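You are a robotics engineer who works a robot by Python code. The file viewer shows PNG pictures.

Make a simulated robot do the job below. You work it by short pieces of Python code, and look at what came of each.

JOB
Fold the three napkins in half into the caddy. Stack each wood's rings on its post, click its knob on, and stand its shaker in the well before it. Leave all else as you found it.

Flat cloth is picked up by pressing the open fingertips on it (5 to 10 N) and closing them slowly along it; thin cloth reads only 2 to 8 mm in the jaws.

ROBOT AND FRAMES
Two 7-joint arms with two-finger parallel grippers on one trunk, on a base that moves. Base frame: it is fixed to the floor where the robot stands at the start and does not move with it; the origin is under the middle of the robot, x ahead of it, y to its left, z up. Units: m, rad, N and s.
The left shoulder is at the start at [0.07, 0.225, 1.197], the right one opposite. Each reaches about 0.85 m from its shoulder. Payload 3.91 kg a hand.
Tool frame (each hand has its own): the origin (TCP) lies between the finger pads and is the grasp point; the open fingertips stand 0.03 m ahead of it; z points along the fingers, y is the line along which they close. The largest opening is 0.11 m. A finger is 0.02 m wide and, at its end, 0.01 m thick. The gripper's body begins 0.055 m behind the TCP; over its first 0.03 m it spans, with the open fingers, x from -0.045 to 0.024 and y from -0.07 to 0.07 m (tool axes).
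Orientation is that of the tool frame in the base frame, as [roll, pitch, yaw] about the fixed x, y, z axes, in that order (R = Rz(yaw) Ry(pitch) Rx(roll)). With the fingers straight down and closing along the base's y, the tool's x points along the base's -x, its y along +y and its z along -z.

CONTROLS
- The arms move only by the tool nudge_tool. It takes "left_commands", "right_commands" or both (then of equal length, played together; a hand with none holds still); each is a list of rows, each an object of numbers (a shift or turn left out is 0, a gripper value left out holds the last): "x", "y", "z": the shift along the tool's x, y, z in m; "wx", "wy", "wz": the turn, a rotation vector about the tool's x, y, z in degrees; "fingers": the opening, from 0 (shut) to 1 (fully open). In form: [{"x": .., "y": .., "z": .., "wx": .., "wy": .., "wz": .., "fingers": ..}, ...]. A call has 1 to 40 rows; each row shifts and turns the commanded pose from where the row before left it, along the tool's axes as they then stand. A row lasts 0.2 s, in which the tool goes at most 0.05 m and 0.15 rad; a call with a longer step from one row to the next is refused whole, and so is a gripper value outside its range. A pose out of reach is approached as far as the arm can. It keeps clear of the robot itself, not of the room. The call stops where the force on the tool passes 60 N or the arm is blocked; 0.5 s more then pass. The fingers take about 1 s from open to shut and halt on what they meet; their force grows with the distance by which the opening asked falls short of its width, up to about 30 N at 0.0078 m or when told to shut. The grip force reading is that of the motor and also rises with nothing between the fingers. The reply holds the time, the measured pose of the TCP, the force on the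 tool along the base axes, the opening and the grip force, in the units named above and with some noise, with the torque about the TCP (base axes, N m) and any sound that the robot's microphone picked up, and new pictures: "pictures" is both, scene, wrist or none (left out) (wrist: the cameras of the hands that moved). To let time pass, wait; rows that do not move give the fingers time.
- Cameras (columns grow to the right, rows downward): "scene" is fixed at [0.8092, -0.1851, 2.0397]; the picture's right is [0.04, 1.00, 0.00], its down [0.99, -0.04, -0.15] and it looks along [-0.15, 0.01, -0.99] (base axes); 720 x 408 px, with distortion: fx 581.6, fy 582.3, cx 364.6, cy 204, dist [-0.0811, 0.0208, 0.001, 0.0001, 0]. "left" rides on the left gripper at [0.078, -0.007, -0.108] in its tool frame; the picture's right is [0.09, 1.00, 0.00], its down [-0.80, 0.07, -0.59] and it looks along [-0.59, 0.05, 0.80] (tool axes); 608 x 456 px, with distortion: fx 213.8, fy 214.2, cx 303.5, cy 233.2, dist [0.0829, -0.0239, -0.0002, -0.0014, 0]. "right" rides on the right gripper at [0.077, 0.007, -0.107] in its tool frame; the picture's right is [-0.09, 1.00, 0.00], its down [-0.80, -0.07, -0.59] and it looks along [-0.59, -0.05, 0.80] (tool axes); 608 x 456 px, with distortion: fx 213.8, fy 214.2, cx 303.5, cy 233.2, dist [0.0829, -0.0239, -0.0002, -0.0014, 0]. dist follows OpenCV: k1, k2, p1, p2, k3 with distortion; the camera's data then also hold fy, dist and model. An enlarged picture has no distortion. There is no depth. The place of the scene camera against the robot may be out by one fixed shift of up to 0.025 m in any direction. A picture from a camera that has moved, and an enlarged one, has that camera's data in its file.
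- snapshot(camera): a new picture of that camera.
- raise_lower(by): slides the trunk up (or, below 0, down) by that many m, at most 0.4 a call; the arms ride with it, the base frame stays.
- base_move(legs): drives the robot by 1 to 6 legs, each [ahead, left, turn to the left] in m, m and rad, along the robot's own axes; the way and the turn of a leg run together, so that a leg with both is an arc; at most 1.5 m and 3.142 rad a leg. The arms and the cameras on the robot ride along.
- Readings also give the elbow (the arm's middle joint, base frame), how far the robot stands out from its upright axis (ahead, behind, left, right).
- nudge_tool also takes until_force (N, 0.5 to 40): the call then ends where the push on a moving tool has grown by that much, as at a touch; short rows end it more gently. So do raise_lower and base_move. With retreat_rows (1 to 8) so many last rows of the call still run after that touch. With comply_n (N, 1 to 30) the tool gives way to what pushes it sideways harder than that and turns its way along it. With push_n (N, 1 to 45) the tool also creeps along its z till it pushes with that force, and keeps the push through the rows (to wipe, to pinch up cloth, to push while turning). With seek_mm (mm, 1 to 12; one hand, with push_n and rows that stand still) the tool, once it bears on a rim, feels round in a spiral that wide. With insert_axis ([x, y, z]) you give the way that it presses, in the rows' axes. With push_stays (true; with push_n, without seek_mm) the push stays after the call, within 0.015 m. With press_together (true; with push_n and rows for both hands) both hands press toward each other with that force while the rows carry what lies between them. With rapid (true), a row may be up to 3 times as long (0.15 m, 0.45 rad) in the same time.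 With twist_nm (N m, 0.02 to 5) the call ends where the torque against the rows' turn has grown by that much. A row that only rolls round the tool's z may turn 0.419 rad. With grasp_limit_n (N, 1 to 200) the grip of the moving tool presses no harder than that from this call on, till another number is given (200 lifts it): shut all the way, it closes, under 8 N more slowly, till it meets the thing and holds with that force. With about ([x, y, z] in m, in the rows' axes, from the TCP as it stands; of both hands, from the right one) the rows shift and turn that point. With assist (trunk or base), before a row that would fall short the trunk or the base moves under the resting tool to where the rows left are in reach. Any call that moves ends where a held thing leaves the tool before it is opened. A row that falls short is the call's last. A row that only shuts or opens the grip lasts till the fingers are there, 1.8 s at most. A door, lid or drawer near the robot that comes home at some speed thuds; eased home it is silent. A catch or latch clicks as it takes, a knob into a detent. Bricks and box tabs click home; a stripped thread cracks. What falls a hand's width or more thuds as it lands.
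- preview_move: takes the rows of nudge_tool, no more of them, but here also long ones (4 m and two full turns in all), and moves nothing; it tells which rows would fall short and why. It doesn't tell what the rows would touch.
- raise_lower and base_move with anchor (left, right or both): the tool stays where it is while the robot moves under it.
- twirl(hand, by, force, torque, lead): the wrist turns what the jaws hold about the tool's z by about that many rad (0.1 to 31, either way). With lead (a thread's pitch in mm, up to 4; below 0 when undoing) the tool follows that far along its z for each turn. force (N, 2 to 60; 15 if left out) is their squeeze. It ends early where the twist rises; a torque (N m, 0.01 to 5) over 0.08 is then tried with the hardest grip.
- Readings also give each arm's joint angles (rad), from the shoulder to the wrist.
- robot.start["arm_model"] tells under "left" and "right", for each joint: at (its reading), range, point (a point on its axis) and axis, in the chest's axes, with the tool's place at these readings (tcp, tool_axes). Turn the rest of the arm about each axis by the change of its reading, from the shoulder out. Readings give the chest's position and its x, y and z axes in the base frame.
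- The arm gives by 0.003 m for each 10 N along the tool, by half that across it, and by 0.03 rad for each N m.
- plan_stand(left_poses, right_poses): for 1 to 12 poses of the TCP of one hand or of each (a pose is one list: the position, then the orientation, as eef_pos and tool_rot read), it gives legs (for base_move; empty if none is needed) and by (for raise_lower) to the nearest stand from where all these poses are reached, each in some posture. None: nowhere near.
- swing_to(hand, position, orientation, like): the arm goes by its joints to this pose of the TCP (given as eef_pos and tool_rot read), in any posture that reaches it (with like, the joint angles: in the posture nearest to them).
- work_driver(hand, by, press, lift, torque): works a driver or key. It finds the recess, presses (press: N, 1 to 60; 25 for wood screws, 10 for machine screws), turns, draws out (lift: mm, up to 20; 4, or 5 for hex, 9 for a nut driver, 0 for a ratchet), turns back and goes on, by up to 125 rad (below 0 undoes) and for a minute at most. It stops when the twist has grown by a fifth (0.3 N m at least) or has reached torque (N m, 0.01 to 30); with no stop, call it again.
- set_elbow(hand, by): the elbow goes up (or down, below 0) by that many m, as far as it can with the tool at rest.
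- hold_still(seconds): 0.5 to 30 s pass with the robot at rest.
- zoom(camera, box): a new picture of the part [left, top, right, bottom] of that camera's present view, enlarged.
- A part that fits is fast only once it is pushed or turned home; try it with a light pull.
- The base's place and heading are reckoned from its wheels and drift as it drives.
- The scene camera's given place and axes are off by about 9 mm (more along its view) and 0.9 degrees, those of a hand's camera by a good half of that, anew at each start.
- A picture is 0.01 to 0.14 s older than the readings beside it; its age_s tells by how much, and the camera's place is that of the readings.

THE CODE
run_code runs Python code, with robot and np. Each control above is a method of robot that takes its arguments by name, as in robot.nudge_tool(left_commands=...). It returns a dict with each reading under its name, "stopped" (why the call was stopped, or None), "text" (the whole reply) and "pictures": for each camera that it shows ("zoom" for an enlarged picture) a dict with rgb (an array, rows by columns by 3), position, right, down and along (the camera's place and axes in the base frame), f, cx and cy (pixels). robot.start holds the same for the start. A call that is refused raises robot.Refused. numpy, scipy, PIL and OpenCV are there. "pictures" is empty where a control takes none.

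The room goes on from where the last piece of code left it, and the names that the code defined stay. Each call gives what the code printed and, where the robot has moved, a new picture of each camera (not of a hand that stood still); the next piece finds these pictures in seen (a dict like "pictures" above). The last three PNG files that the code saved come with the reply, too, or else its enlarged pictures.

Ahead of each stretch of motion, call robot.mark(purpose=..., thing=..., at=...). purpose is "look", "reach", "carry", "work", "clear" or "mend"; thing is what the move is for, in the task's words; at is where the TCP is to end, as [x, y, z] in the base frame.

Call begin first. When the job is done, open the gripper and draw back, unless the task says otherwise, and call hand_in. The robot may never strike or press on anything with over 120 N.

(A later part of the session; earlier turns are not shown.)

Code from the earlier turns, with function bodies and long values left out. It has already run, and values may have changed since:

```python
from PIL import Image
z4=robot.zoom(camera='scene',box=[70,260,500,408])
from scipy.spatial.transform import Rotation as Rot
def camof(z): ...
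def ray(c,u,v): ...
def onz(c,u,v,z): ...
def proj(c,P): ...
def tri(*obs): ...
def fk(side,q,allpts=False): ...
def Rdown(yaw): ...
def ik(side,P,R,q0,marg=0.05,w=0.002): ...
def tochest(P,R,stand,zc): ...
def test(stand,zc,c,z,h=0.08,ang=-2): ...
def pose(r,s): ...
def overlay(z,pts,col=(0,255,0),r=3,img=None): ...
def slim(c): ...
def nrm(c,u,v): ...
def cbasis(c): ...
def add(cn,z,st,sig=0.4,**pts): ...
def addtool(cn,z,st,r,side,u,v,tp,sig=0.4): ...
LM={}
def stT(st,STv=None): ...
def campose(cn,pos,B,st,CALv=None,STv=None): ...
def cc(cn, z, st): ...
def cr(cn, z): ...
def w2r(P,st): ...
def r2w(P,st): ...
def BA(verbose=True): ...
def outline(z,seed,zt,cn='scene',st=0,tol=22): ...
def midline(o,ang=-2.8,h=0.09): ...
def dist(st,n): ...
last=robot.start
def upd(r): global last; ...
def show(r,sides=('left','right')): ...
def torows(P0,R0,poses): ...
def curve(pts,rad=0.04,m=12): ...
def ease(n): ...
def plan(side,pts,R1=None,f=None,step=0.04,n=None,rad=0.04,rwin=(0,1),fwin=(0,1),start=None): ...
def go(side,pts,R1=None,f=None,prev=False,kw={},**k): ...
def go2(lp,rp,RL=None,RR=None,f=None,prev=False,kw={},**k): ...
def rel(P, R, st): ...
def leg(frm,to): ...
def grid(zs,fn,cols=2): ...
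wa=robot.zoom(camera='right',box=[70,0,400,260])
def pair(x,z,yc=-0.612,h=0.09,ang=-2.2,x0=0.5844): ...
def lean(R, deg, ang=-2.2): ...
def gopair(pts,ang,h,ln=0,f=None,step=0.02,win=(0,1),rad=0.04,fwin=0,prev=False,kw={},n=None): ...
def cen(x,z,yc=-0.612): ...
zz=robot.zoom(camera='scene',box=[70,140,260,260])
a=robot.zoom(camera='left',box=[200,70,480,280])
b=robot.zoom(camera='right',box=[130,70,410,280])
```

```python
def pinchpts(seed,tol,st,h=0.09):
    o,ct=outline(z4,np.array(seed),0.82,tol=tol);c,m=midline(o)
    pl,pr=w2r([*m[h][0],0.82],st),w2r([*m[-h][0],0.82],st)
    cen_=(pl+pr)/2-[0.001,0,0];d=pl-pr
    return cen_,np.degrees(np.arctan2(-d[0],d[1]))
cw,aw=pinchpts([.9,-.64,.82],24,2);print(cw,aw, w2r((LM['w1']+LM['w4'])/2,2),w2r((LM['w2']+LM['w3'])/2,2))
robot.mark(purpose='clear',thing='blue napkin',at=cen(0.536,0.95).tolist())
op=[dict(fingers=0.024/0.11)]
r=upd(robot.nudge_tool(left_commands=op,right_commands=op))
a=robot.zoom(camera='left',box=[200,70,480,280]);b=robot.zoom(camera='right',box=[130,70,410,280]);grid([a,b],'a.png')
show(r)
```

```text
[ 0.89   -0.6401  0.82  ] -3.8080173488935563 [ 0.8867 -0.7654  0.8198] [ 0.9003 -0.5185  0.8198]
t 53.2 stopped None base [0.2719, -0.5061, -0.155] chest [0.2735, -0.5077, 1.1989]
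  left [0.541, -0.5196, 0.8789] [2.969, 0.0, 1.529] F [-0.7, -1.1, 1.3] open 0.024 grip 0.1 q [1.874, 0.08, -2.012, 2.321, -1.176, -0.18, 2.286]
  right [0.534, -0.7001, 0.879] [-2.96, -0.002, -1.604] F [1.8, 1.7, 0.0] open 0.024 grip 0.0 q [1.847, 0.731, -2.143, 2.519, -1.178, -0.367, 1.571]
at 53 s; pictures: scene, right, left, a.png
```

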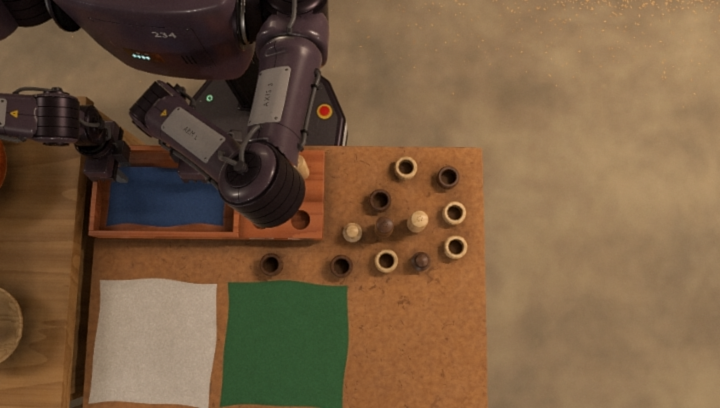

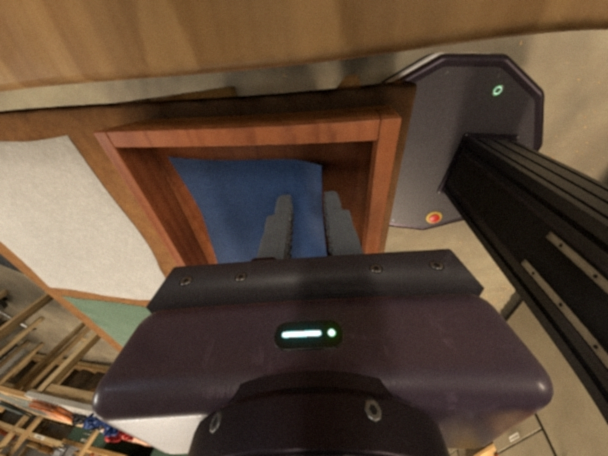

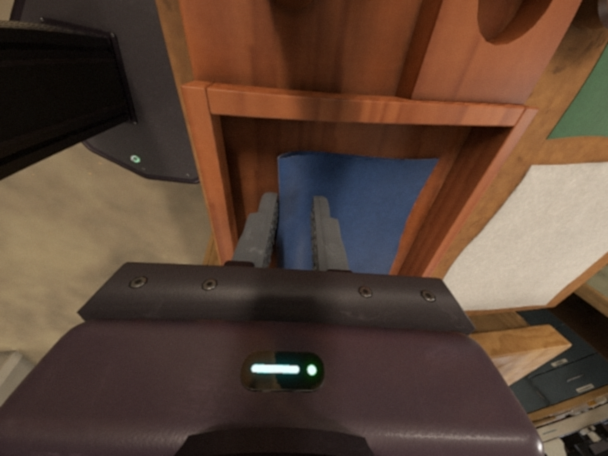

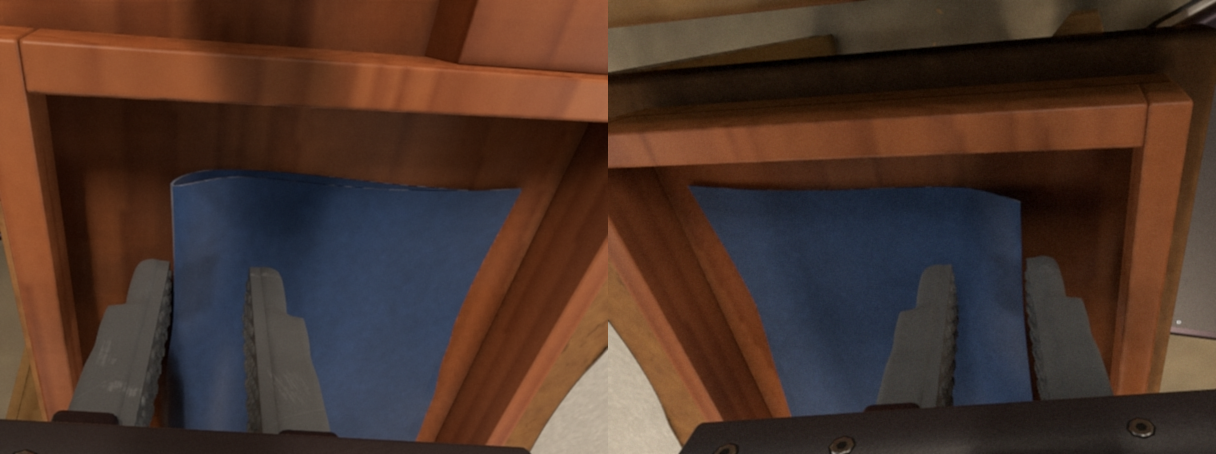

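```python
robot.mark(purpose='reach',thing='white napkin',at=[cw[0],cw[1],0.86])
pts=[cen(0.542,0.95),[0.80,-0.635,0.96],[cw[0],cw[1],0.91]]
gopair(pts,aw,0.09,0,f=0.06,fwin=0.14,win=(0.1,0.9),step=0.035,rad=0.035,prev=True)
r=gopair(pts,aw,0.09,0,f=0.06,fwin=0.14,win=(0.1,0.9),step=0.035,rad=0.035)
a=robot.zoom(camera='left',box=[110,70,500,280]);b=robot.zoom(camera='right',box=[110,70,500,280]);grid([a,b],'a.png')
zz=robot.zoom(camera='scene',box=[70,140,260,260]);Image.fromarray(camof(zz)['rgb']).save('b.png')
```

```text
right hand would fall short: row 2 (row 2: joint 4, 5 at its end (1 is at the shoulder); short by 0.018 m and 0.0 rad; another posture of the arm reaches the last pose; with assist the robot looks for a place from which the rows are in reach)
t 54.7 stopped None base [0.2719, -0.5061, -0.155] chest [0.2734, -0.5076, 1.1991]
  left [0.5422, -0.5196, 0.9116] [2.969, 0.0, 1.529] F [-2.3, -1.7, -0.3] open 0.024 grip 0.0 q [1.96, 0.119, -1.934, 2.367, -1.199, -0.072, 2.306]
  right [0.5369, -0.7001, 0.8933] [-2.967, -0.003, -1.613] F [0.5, 1.7, -0.7] open 0.024 grip 0.1 q [1.541, 0.836, -1.758, 2.517, -1.466, -0.36, 1.559]
at 55 s; pictures: scene, right, left, a.png, b.png
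```

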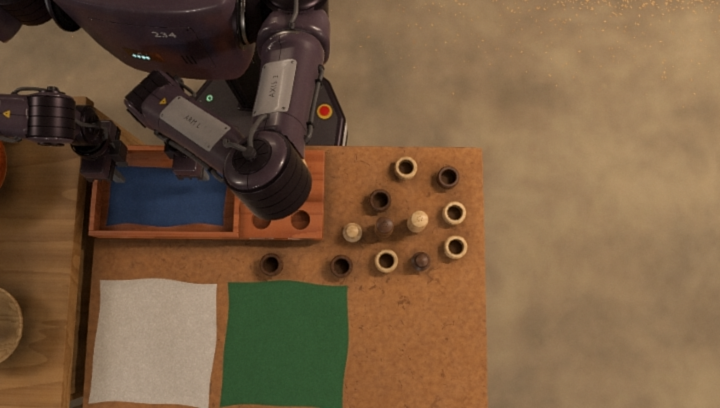

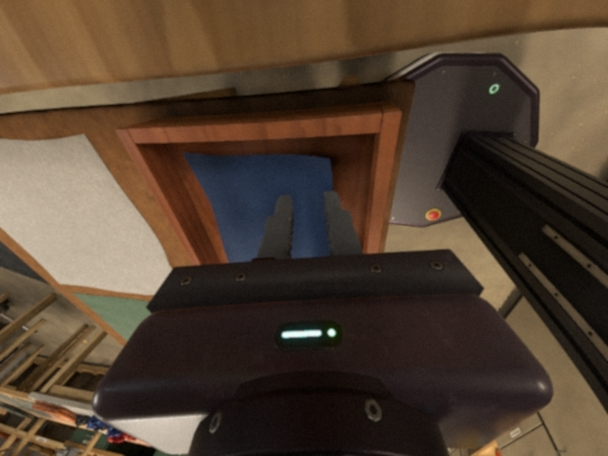

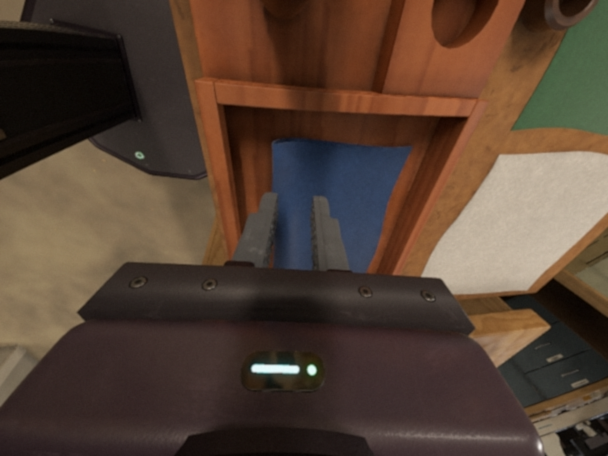

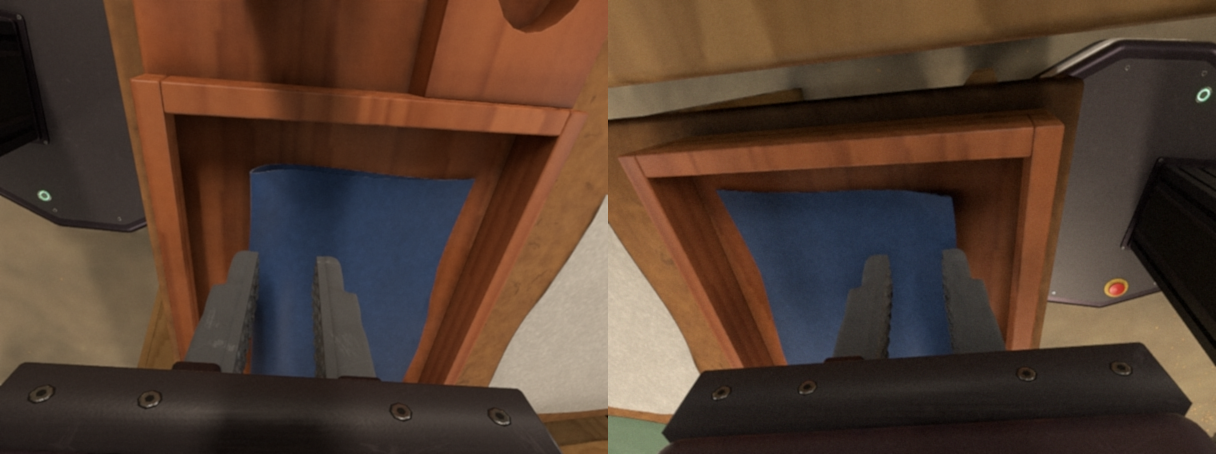

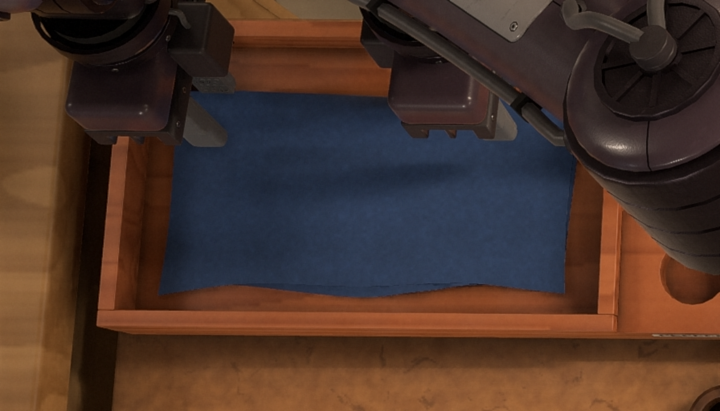

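```python
_nudge=robot.nudge_tool
def safe_nudge(**a):
    t=robot.preview_move(**{k:v for k,v in a.items() if k.endswith('_commands')})['text']
    if 'every row is in reach' not in t: raise RuntimeError(t)
    return upd(robot.nudge_tool(**a))
def go(side,pts,R1=None,f=None,prev=False,kw={},**k):
    rows=plan(side,pts,R1,f,**k)
    if prev: print(len(rows),robot.preview_move(**{side+'_commands':rows})['text']);return
    r=safe_nudge(**{side+'_commands':rows},**kw);show(r,(side,));return r
def gopair(pts,ang,h,ln=0,f=None,step=0.02,win=(0,1),rad=0.04,fwin=0,prev=False,kw={},n=None):
    (PL,RL0),(PR,RR0)=pose(last,'left'),pose(last,'right')
    c0=(PL+PR)/2;d0=(PL-PR)/2;a0=np.arctan2(-d0[0],d0[1]);h0=np.hypot(d0[0],d0[1])
    C,s=curve([c0]+list(pts),rad);a1=np.radians(ang)
    R1={'left':lean(Rdown(90+ang),ln,ang),'right':lean(Rdown(270+ang),ln,ang)}
    if n is None:
        n=2
        while np.diff(np.r_[0,ease(n)]).max()*s[-1]>step:n+=1
    out={}
    for side,sg,P0,R0 in (('left',1,PL,RL0),('right',-1,PR,RR0)):
        rv=Rot.from_matrix(R0.T@R1[side]).as_rotvec();ps=[]
        for t in ease(n):
            c=np.array([np.interp(t*s[-1],s,C[:,k]) for k in range(3)]);w=np.clip((t-win[0])/(win[1]-win[0]),0,1)
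            a=a0+(a1-a0)*w;hh=h0+(h-h0)*w
            ps.append((c+sg*np.array([-np.sin(a)*hh,np.cos(a)*hh,d0[2]*(1-w)]),R0@Rot.from_rotvec(rv*w).as_matrix(),None if f is None or t<fwin else f/0.11))
        out[side+'_commands']=torows(P0,R0,ps)
    if prev: print(robot.preview_move(**out)['text']);return
    r=safe_nudge(**out,**kw);show(r);return r
robot.mark(purpose='reach',thing='white napkin',at=[cw[0],cw[1],0.86])
pts=[cen(0.60,0.945),[0.82,-0.637,0.945],[cw[0],cw[1],0.90]]
r=gopair(pts,aw,0.09,0,f=0.06,fwin=0.2,win=(0.0,0.7),step=0.035,rad=0.035)
a=robot.zoom(camera='left',box=[110,70,500,280]);b=robot.zoom(camera='right',box=[110,70,500,280]);grid([a,b],'a.png')
```

```text
t 58.4 stopped None base [0.2718, -0.5061, -0.155] chest [0.2763, -0.5075, 1.1982]
  left [0.8966, -0.5496, 0.9006] [3.138, 0.002, 1.51] F [-2.4, -1.8, 0.1] open 0.06 grip 0.1 q [1.766, -0.058, -2.278, 0.838, -1.121, 0.607, 1.063]
  right [0.8837, -0.7283, 0.8998] [-3.142, 0.002, -1.634] F [0.7, 1.7, 1.6] open 0.06 grip 0.1 q [1.73, 0.082, -2.204, 0.805, -1.203, 0.536, 0.681]
at 58 s; pictures: scene, right, left, a.png
```

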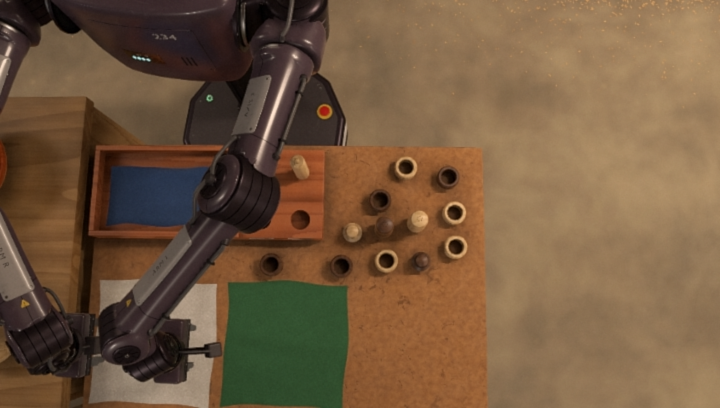

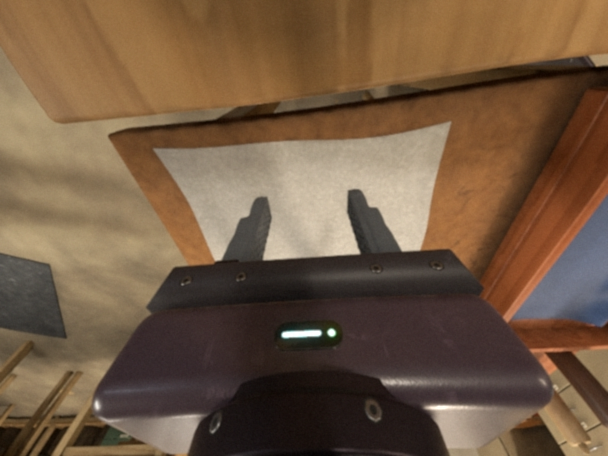

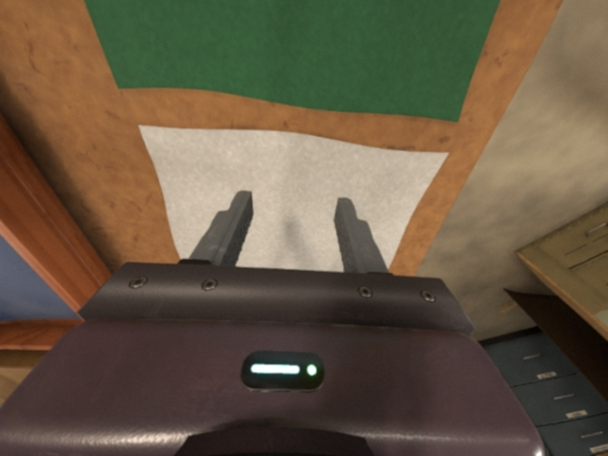

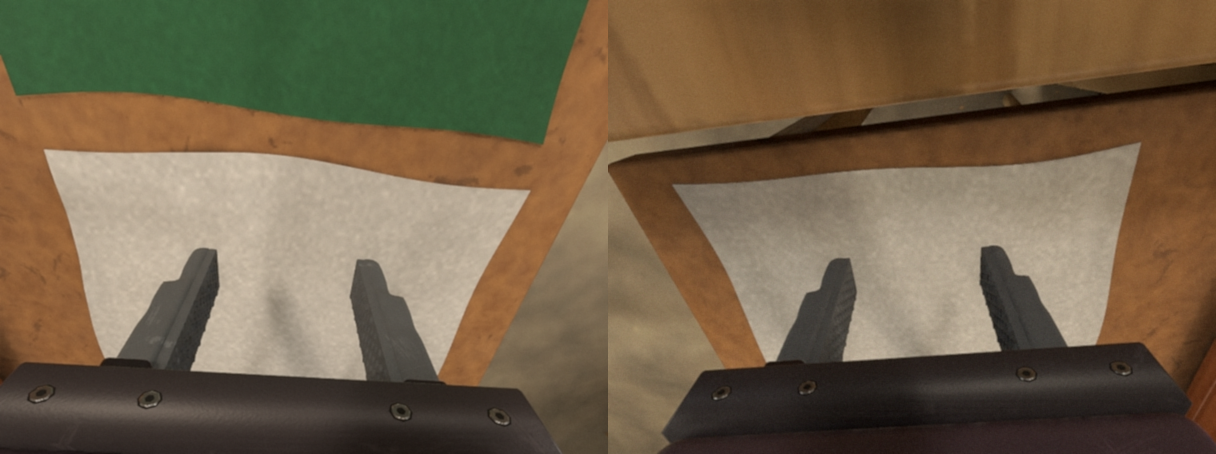

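```python
print('cab top',tri((cr('right',seen['right']),53,122),(cr('right',wa),3,124)))
add('left',a,2,w2=(44,150),w3=(531,191),g1=(16,97),g4=(543,144));add('right',b,2,w4=(64,184),w1=(533,142))
cl=cr('left',a);cq=cr('right',b)
mL=(onz(cl,44,150,.82)+onz(cl,531,191,.82))/2;mR=(onz(cq,64,184,.82)+onz(cq,533,142,.82))/2
print(mL,mR,'model',w2r((LM['w2']+LM['w3'])/2,2),w2r((LM['w1']+LM['w4'])/2,2))
d=(mL+mR)/2-w2r((LM['w1']+LM['w2']+LM['w3']+LM['w4'])/4,2);print(d)
cw2=cw+[d[0],d[1],0]
```

```text
cab top (array([ 1.0095, -0.8014,  0.8736]), array([0.0093, 0.0093]))
[ 0.9007 -0.5196  0.82  ] [ 0.8872 -0.7666  0.82  ] model [ 0.9003 -0.5185  0.8198] [ 0.8867 -0.7654  0.8198]
[ 0.0005 -0.0012  0.0002]
at 58 s; pictures: none, as the robot has not moved
```

```python
robot.mark(purpose='reach',thing='white napkin',at=[cw2[0],cw2[1],0.851])
r=gopair([[cw2[0],cw2[1],0.855]],aw,0.09,0,n=4)
robot.mark(purpose='work',thing='white napkin',at=[cw2[0],cw2[1],0.851])
rows=[dict(x=0.0)]*5+[dict(fingers=float(v/0.11)) for v in (0.052,0.044,0.036,0.028,0.02,0.01,0.0)]
r=upd(robot.nudge_tool(left_commands=rows,right_commands=rows,push_n=7));show(r)
a=robot.zoom(camera='left',box=[110,70,500,280]);b=robot.zoom(camera='right',box=[110,70,500,280]);grid([a,b],'a.png')
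```

```text
t 59.6 stopped None base [0.2719, -0.5061, -0.155] chest [0.2764, -0.5074, 1.1975]
  left [0.897, -0.5511, 0.8547] [3.138, 0.002, 1.501] F [-2.5, -0.8, 0.3] open 0.06 grip 0.0 q [1.642, -0.086, -2.251, 0.726, -1.119, 0.541, 1.002]
  right [0.8853, -0.7317, 0.8553] [-3.142, 0.002, -1.634] F [0.6, 1.4, 1.2] open 0.06 grip 0.0 q [1.637, 0.058, -2.231, 0.728, -1.141, 0.518, 0.674]
t 69.0 stopped None base [0.2719, -0.5061, -0.155] chest [0.2741, -0.5072, 1.1976]
  left [0.8964, -0.5517, 0.8503] [-3.14, 0.002, 1.503] F [-3.3, -0.8, 8.1] open 0.0025 grip 5.7 q [1.621, -0.106, -2.265, 0.682, -1.121, 0.559, 0.99]
  right [0.8844, -0.7313, 0.8506] [-3.142, -0.002, -1.637] F [-0.6, 0.7, 6.2] open 0.002 grip 13.1 q [1.62, 0.04, -2.239, 0.696, -1.141, 0.525, 0.67]
at 69 s; pictures: scene, right, left, a.png
```

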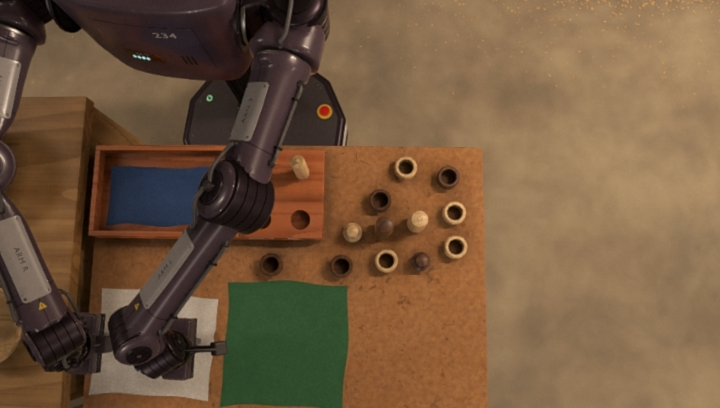

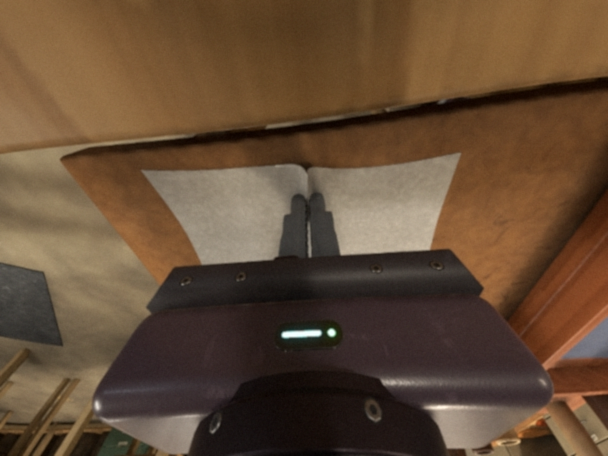

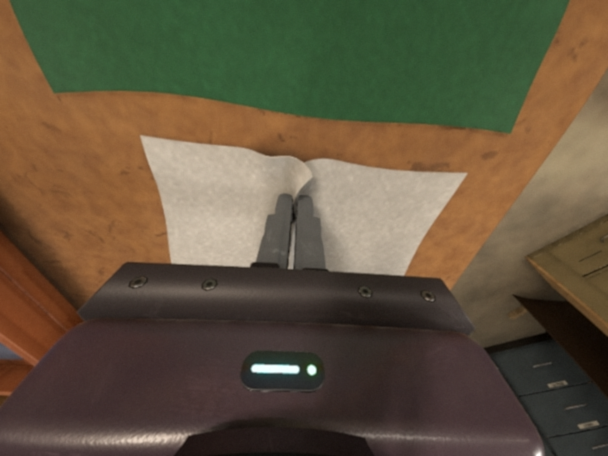

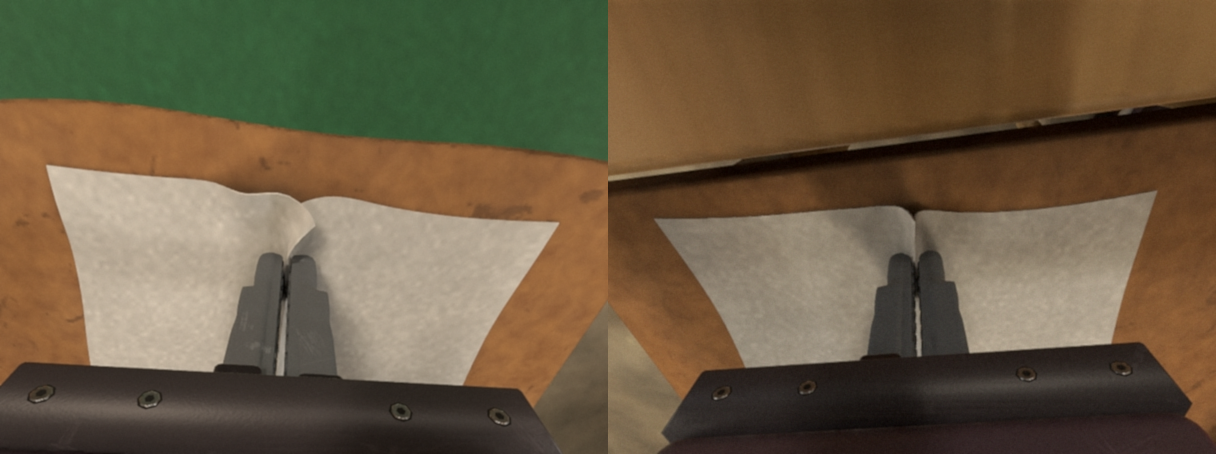

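```python
cl=cr('left',a);cq=cr('right',b)
print(onz(cl,47,165,.82),onz(cl,559,222,.82),(onz(cl,47,165,.82)+onz(cl,559,222,.82))/2)
print(onz(cq,46,219,.82),onz(cq,549,191,.82),(onz(cq,46,219,.82)+onz(cq,549,191,.82))/2)
robot.mark(purpose='carry',thing='white napkin',at=[0.82,-0.63,1.015])
r=gopair([[cw2[0]-0.003,cw2[1],0.975],[0.83,-0.632,1.015]],aw,0.09,0,step=0.02)
a=robot.zoom(camera='left',box=[170,70,430,280]);b=robot.zoom(camera='right',box=[180,70,440,280]);grid([a,b],'a.png')
```

```text
[ 0.8082 -0.5081  0.82  ] [ 1.008  -0.5275  0.82  ] [ 0.9081 -0.5178  0.82  ]
[ 0.9941 -0.7748  0.82  ] [ 0.78   -0.7535  0.82  ] [ 0.887  -0.7641  0.82  ]
t 72.0 stopped None base [0.2719, -0.5061, -0.155] chest [0.2761, -0.5074, 1.1993]
  left [0.8358, -0.5419, 1.0118] [-3.14, 0.0, 1.503] F [-0.9, -1.2, -0.5] open 0.0022 grip 4.7 q [2.054, 0.127, -2.121, 1.272, -1.251, 0.593, 1.194]
  right [0.8232, -0.7225, 1.0115] [3.14, 0.0, -1.639] F [1.3, 1.5, 0.3] open 0.002 grip 12.3 q [2.056, 0.284, -2.154, 1.293, -1.279, 0.559, 0.867]
at 72 s; pictures: scene, right, left, a.png
```

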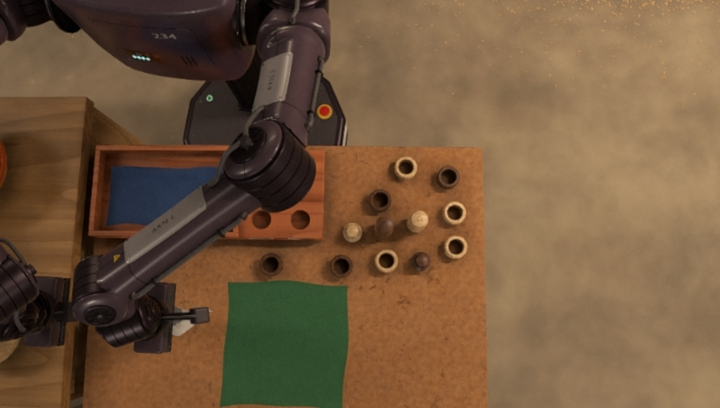

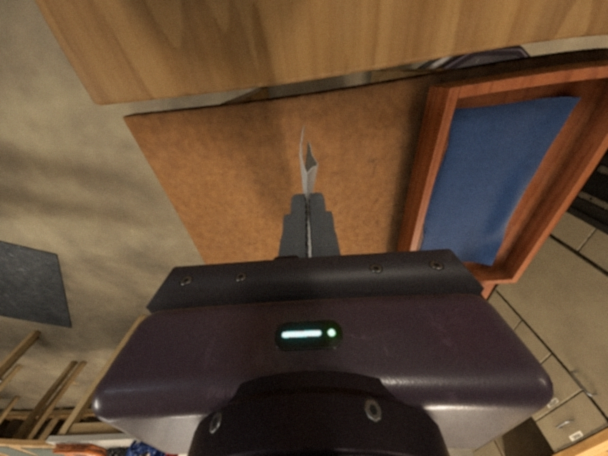

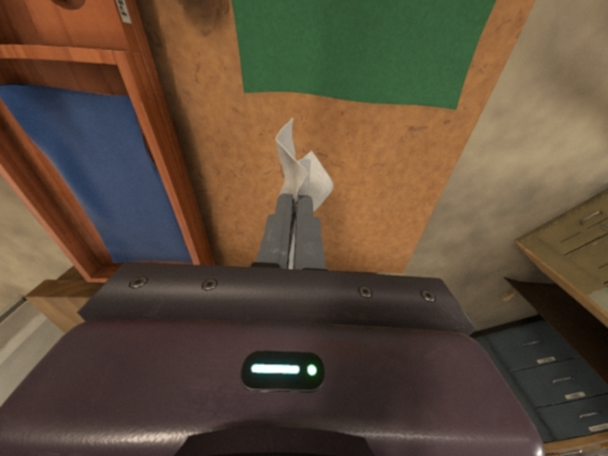

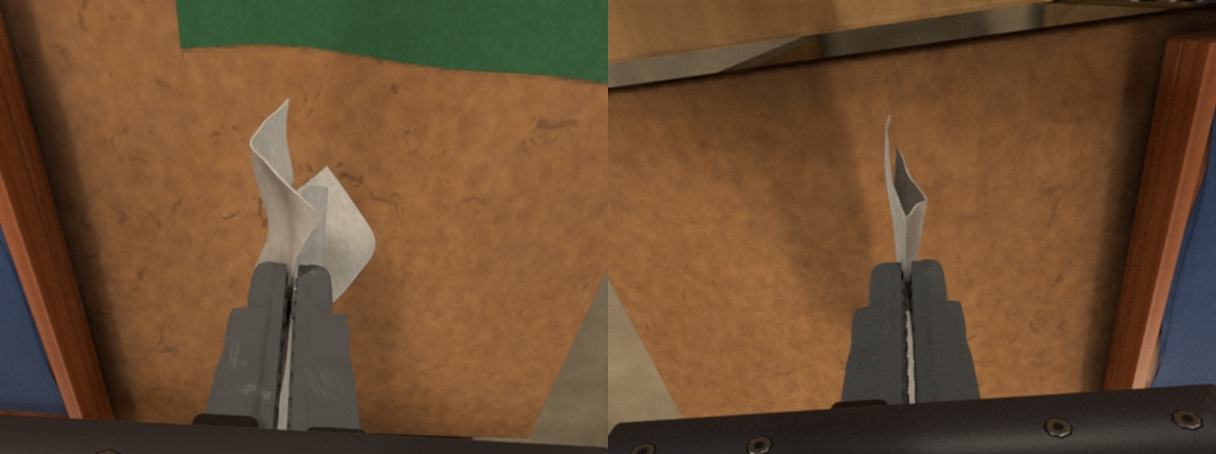

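```python
zz=robot.zoom(camera='scene',box=[110,280,230,370])
a2=robot.zoom(camera='left',box=[240,100,360,220]);b2=robot.zoom(camera='right',box=[245,105,365,215])
```

```text
at 74 s; pictures: 112_zoom.png, 113_zoom.png, 114_zoom.png
```

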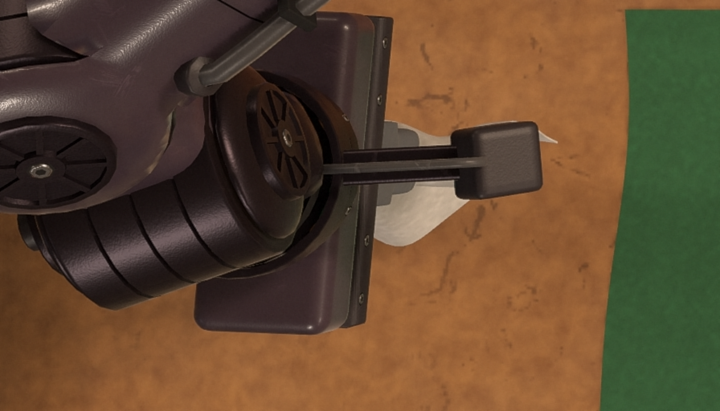

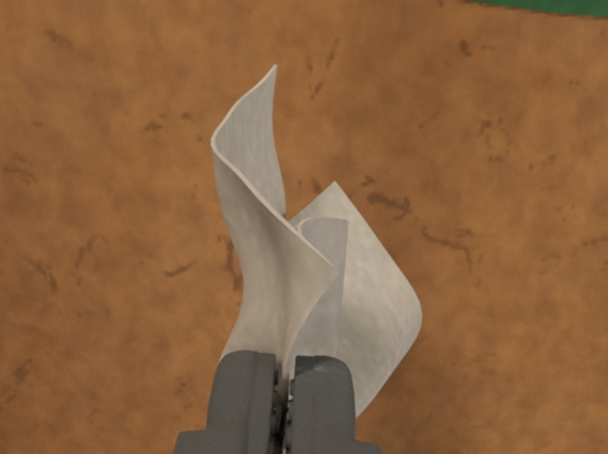

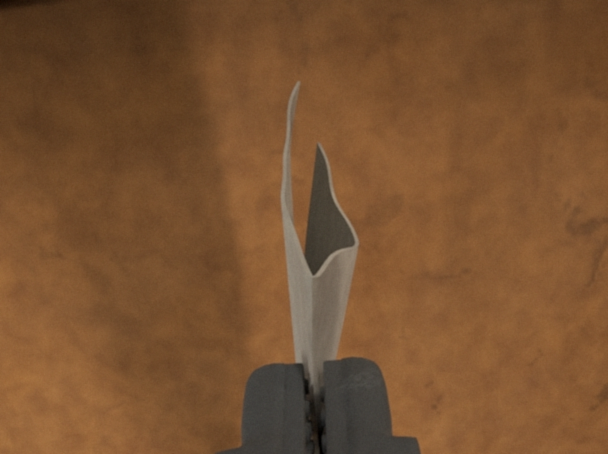

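```python
robot.mark(purpose='carry',thing='white napkin',at=cen(0.70,1.01).tolist())
r=gopair([cen(0.70,1.012)],-2.2,0.0925,5,step=0.02)
a2=robot.zoom(camera='left',box=[230,90,370,220]);b2=robot.zoom(camera='right',box=[240,95,380,215]);grid([a2,b2],'a.png')
zz=robot.zoom(camera='scene',box=[70,170,250,290]);Image.fromarray(camof(zz)['rgb']).save('b.png')
```

```text
t 76.0 stopped None base [0.2719, -0.5061, -0.155] chest [0.2742, -0.5074, 1.1989]
  left [0.7015, -0.5241, 1.0122] [3.051, 0.0, 1.531] F [-0.2, -2.8, -0.6] open 0.0022 grip 4.5 q [2.126, 0.37, -1.92, 1.948, -1.262, 0.333, 1.667]
  right [0.6949, -0.709, 1.0118] [-3.047, 0.002, -1.602] F [1.6, 3.8, 0.6] open 0.002 grip 13.2 q [2.169, 0.625, -2.023, 1.997, -1.26, 0.309, 1.208]
at 77 s; pictures: scene, right, left, a.png, b.png
```

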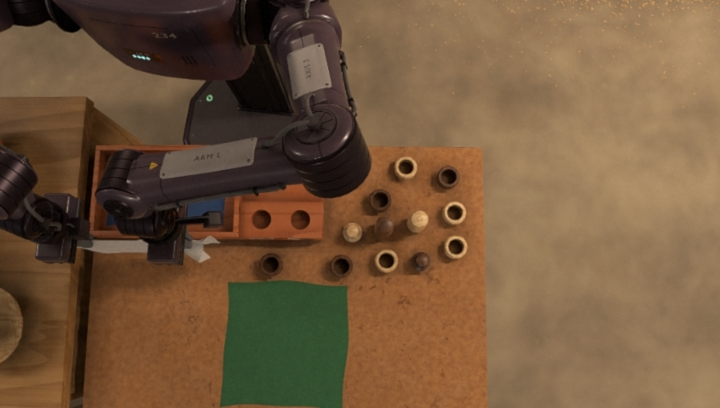

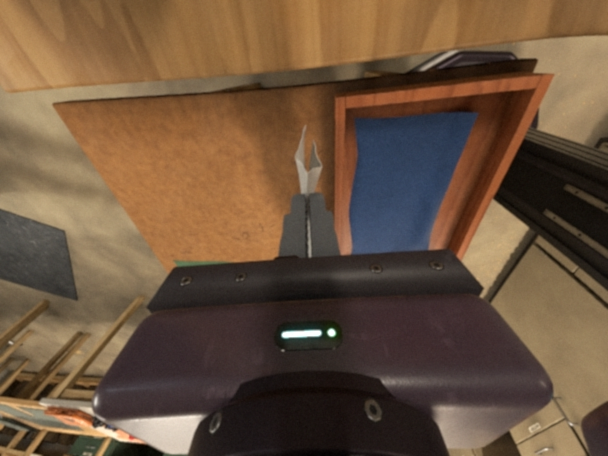

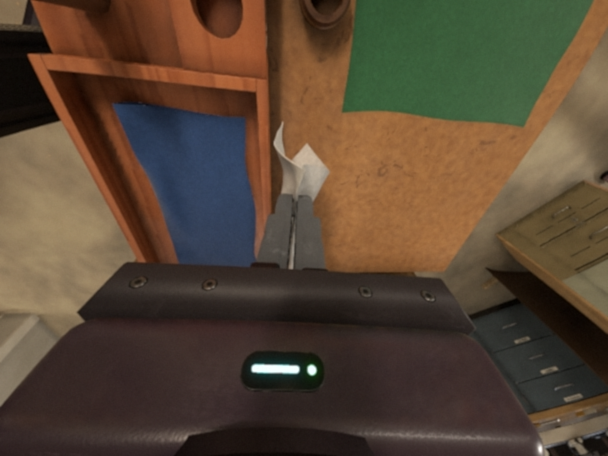

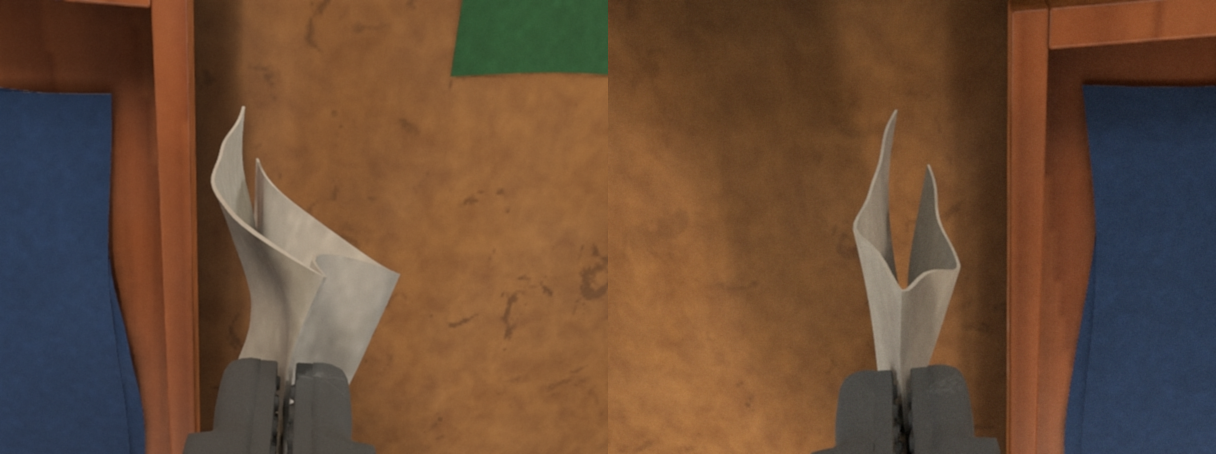

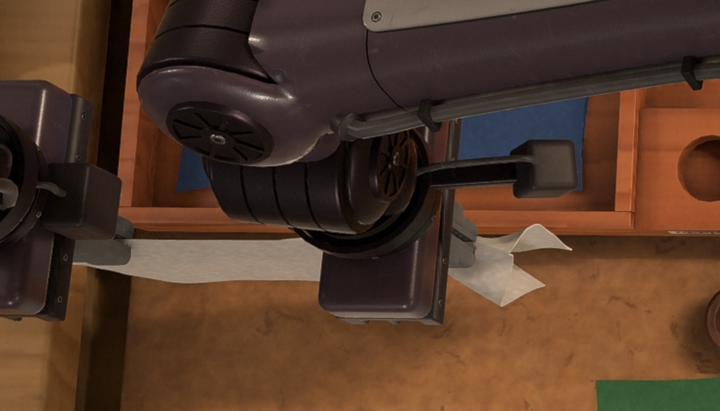

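```python
robot.mark(purpose='work',thing='white napkin',at=cen(0.565,0.925).tolist())
r=gopair([cen(0.675,0.978,-0.613),cen(0.61,0.965,-0.613),cen(0.568,0.926,-0.613)],-2.2,0.0915,10,step=0.012,win=(0,0.5),rad=0.025)
a=robot.zoom(camera='left',box=[200,70,480,280]);b=robot.zoom(camera='right',box=[130,70,410,280]);grid([a,b],'a.png')
zz=robot.zoom(camera='scene',box=[70,140,260,260]);Image.fromarray(camof(zz)['rgb']).save('b.png')
```

```text
t 81.2 stopped None base [0.2719, -0.5061, -0.155] chest [0.2736, -0.5075, 1.1997]
  left [0.5735, -0.5211, 0.9256] [2.971, -0.002, 1.532] F [-1.3, -0.3, -0.5] open 0.0022 grip 4.7 q [1.991, 0.199, -1.934, 2.316, -1.197, -0.017, 2.183]
  right [0.5662, -0.7032, 0.9268] [-2.974, -0.003, -1.611] F [1.1, 0.2, 0.1] open 0.002 grip 13.1 q [2.051, 0.747, -2.108, 2.489, -1.178, -0.113, 1.543]
at 81 s; pictures: scene, right, left, a.png, b.png
```

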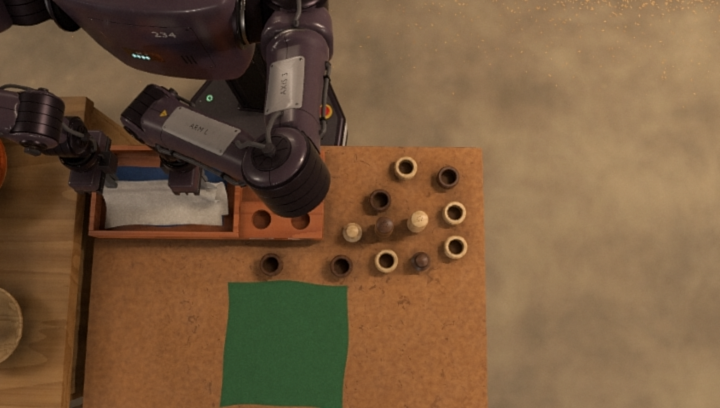

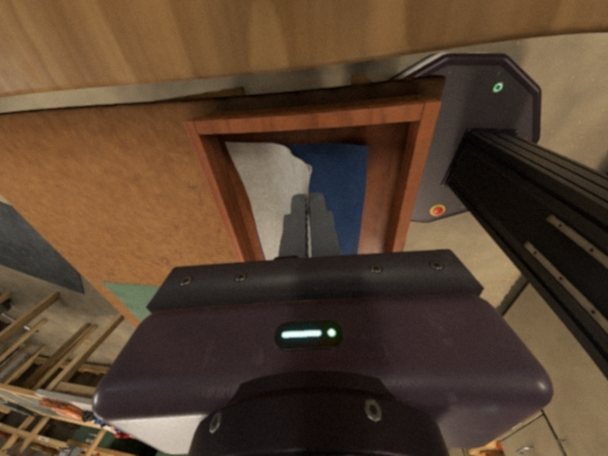

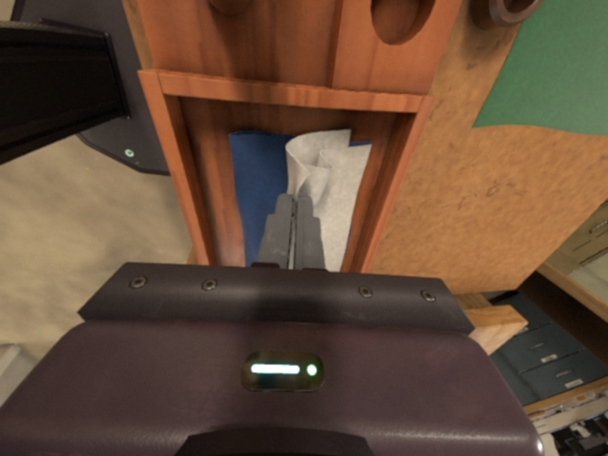

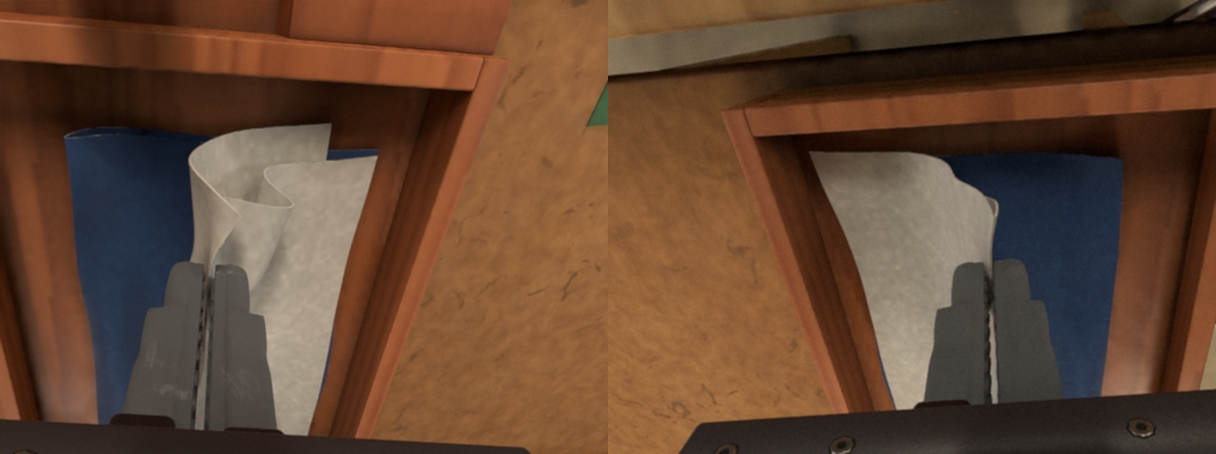

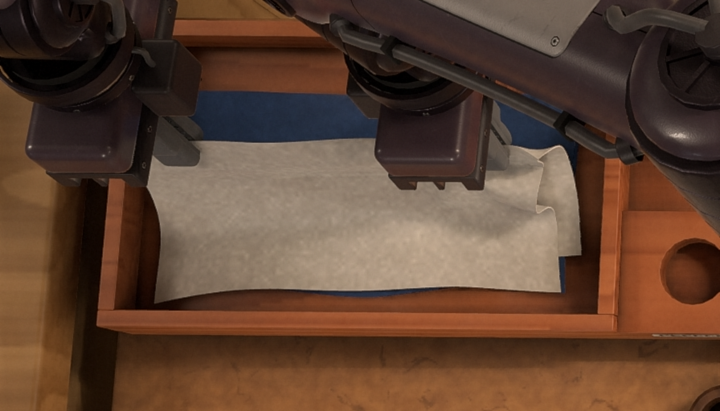

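```python
pl,pr=pair(0.540,0.884,-0.613,0.0915)
pl=pl+[-0.005,0,0]
RLt=lean(Rdown(87.8+12),10)
robot.mark(purpose='work',thing='white napkin',at=pl.tolist())
r=safe_nudge(left_commands=plan('left',[pl],RLt,n=7),right_commands=plan('right',[pr],lean(Rdown(267.8),9),n=7));show(r)
a=robot.zoom(camera='left',box=[200,70,480,280]);b=robot.zoom(camera='right',box=[130,70,410,280]);grid([a,b],'a.png')
zz=robot.zoom(camera='scene',box=[70,140,260,260]);Image.fromarray(camof(zz)['rgb']).save('b.png')
```

```text
t 83.2 stopped None base [0.2719, -0.5061, -0.155] chest [0.2734, -0.5078, 1.1997]
  left [0.539, -0.5197, 0.8837] [2.965, 0.033, 1.735] F [-0.7, -0.8, -0.4] open 0.0022 grip 4.5 q [1.868, 0.08, -1.99, 2.328, -1.208, -0.176, 2.512]
  right [0.5371, -0.7024, 0.8835] [-2.983, 0.007, -1.611] F [1.4, 0.9, 1.3] open 0.002 grip 12.3 q [1.918, 0.733, -2.192, 2.51, -1.126, -0.305, 1.548]
at 83 s; pictures: scene, right, left, a.png, b.png
```

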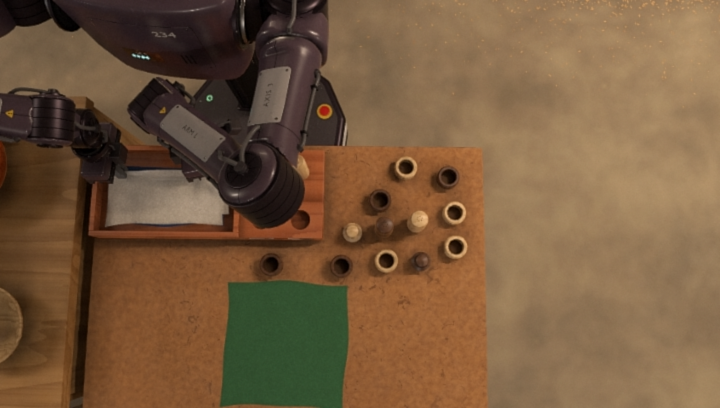

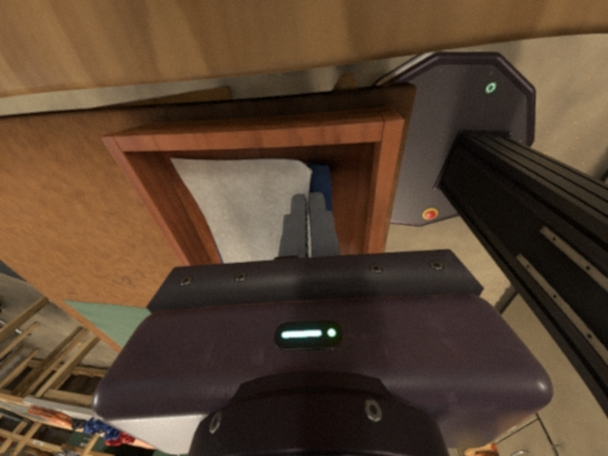

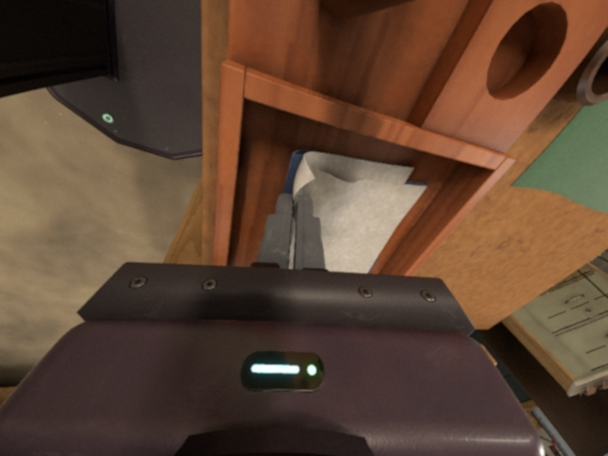

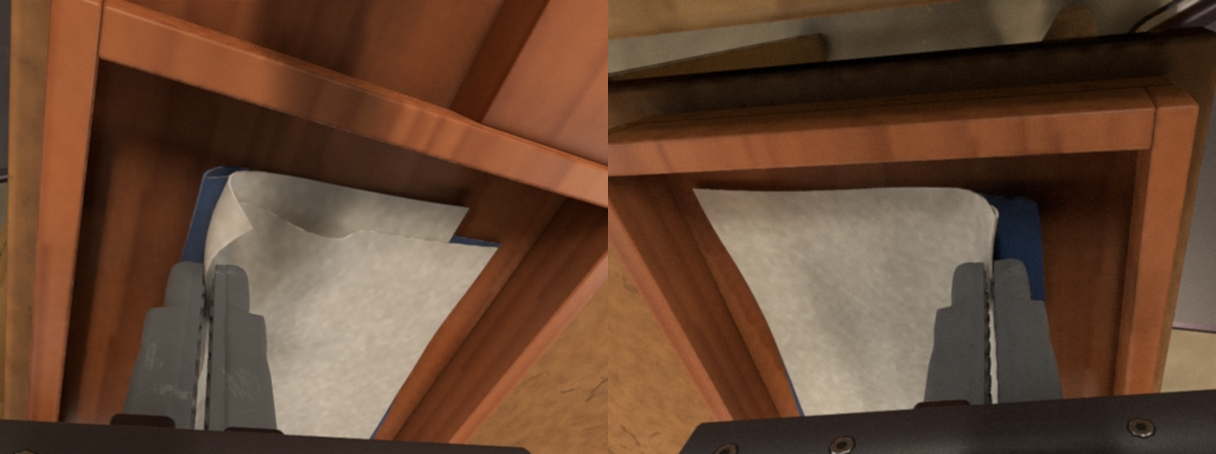

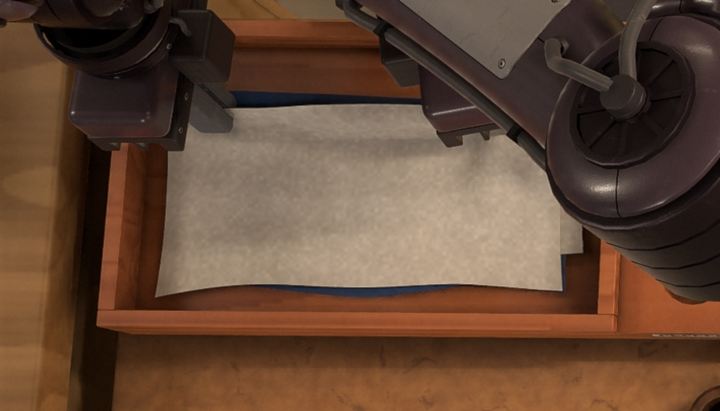

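```python
cl=cr('left',a);print(onz(cl,467,208,.843),onz(cl,499,246,.843))
PL,RL=pose(last,'left');PR,RR=pose(last,'right')
robot.mark(purpose='work',thing='white napkin',at=(PL+[-0.008,0,0]).tolist())
L=plan('left',[PL+[-0.008,0.001,0]],lean(Rdown(87.8+18),10),n=3);Rr=plan('right',[PR+[-0.002,0,-0.002]],n=3)
r=safe_nudge(left_commands=L,right_commands=Rr)
a0=robot.zoom(camera='left',box=[200,70,480,280])
robot.mark(purpose='clear',thing='white napkin',at=last['left_eef_pos'])
op=[dict(fingers=0.024/0.11)]
r=upd(robot.nudge_tool(left_commands=op,right_commands=op));show(r)
a=robot.zoom(camera='left',box=[200,70,480,280]);b=robot.zoom(camera='right',box=[130,70,410,280]);grid([a0,a,b],'a.png')
```

```text
[ 0.631  -0.4812  0.843 ] [ 0.6531 -0.4923  0.843 ]
t 85.2 stopped None base [0.2719, -0.5061, -0.155] chest [0.2734, -0.5076, 1.1997]
  left [0.5309, -0.5188, 0.8836] [2.974, 0.056, 1.845] F [0.2, -1.1, -0.2] open 0.0243 grip 0.1 q [1.85, 0.072, -1.976, 2.344, -1.225, -0.187, 2.651]
  right [0.5345, -0.7015, 0.8813] [-2.984, -0.002, -1.609] F [1.6, 0.6, 1.2] open 0.024 grip 0.1 q [1.908, 0.716, -2.192, 2.512, -1.131, -0.316, 1.566]
at 85 s; pictures: scene, right, left, a.png
```

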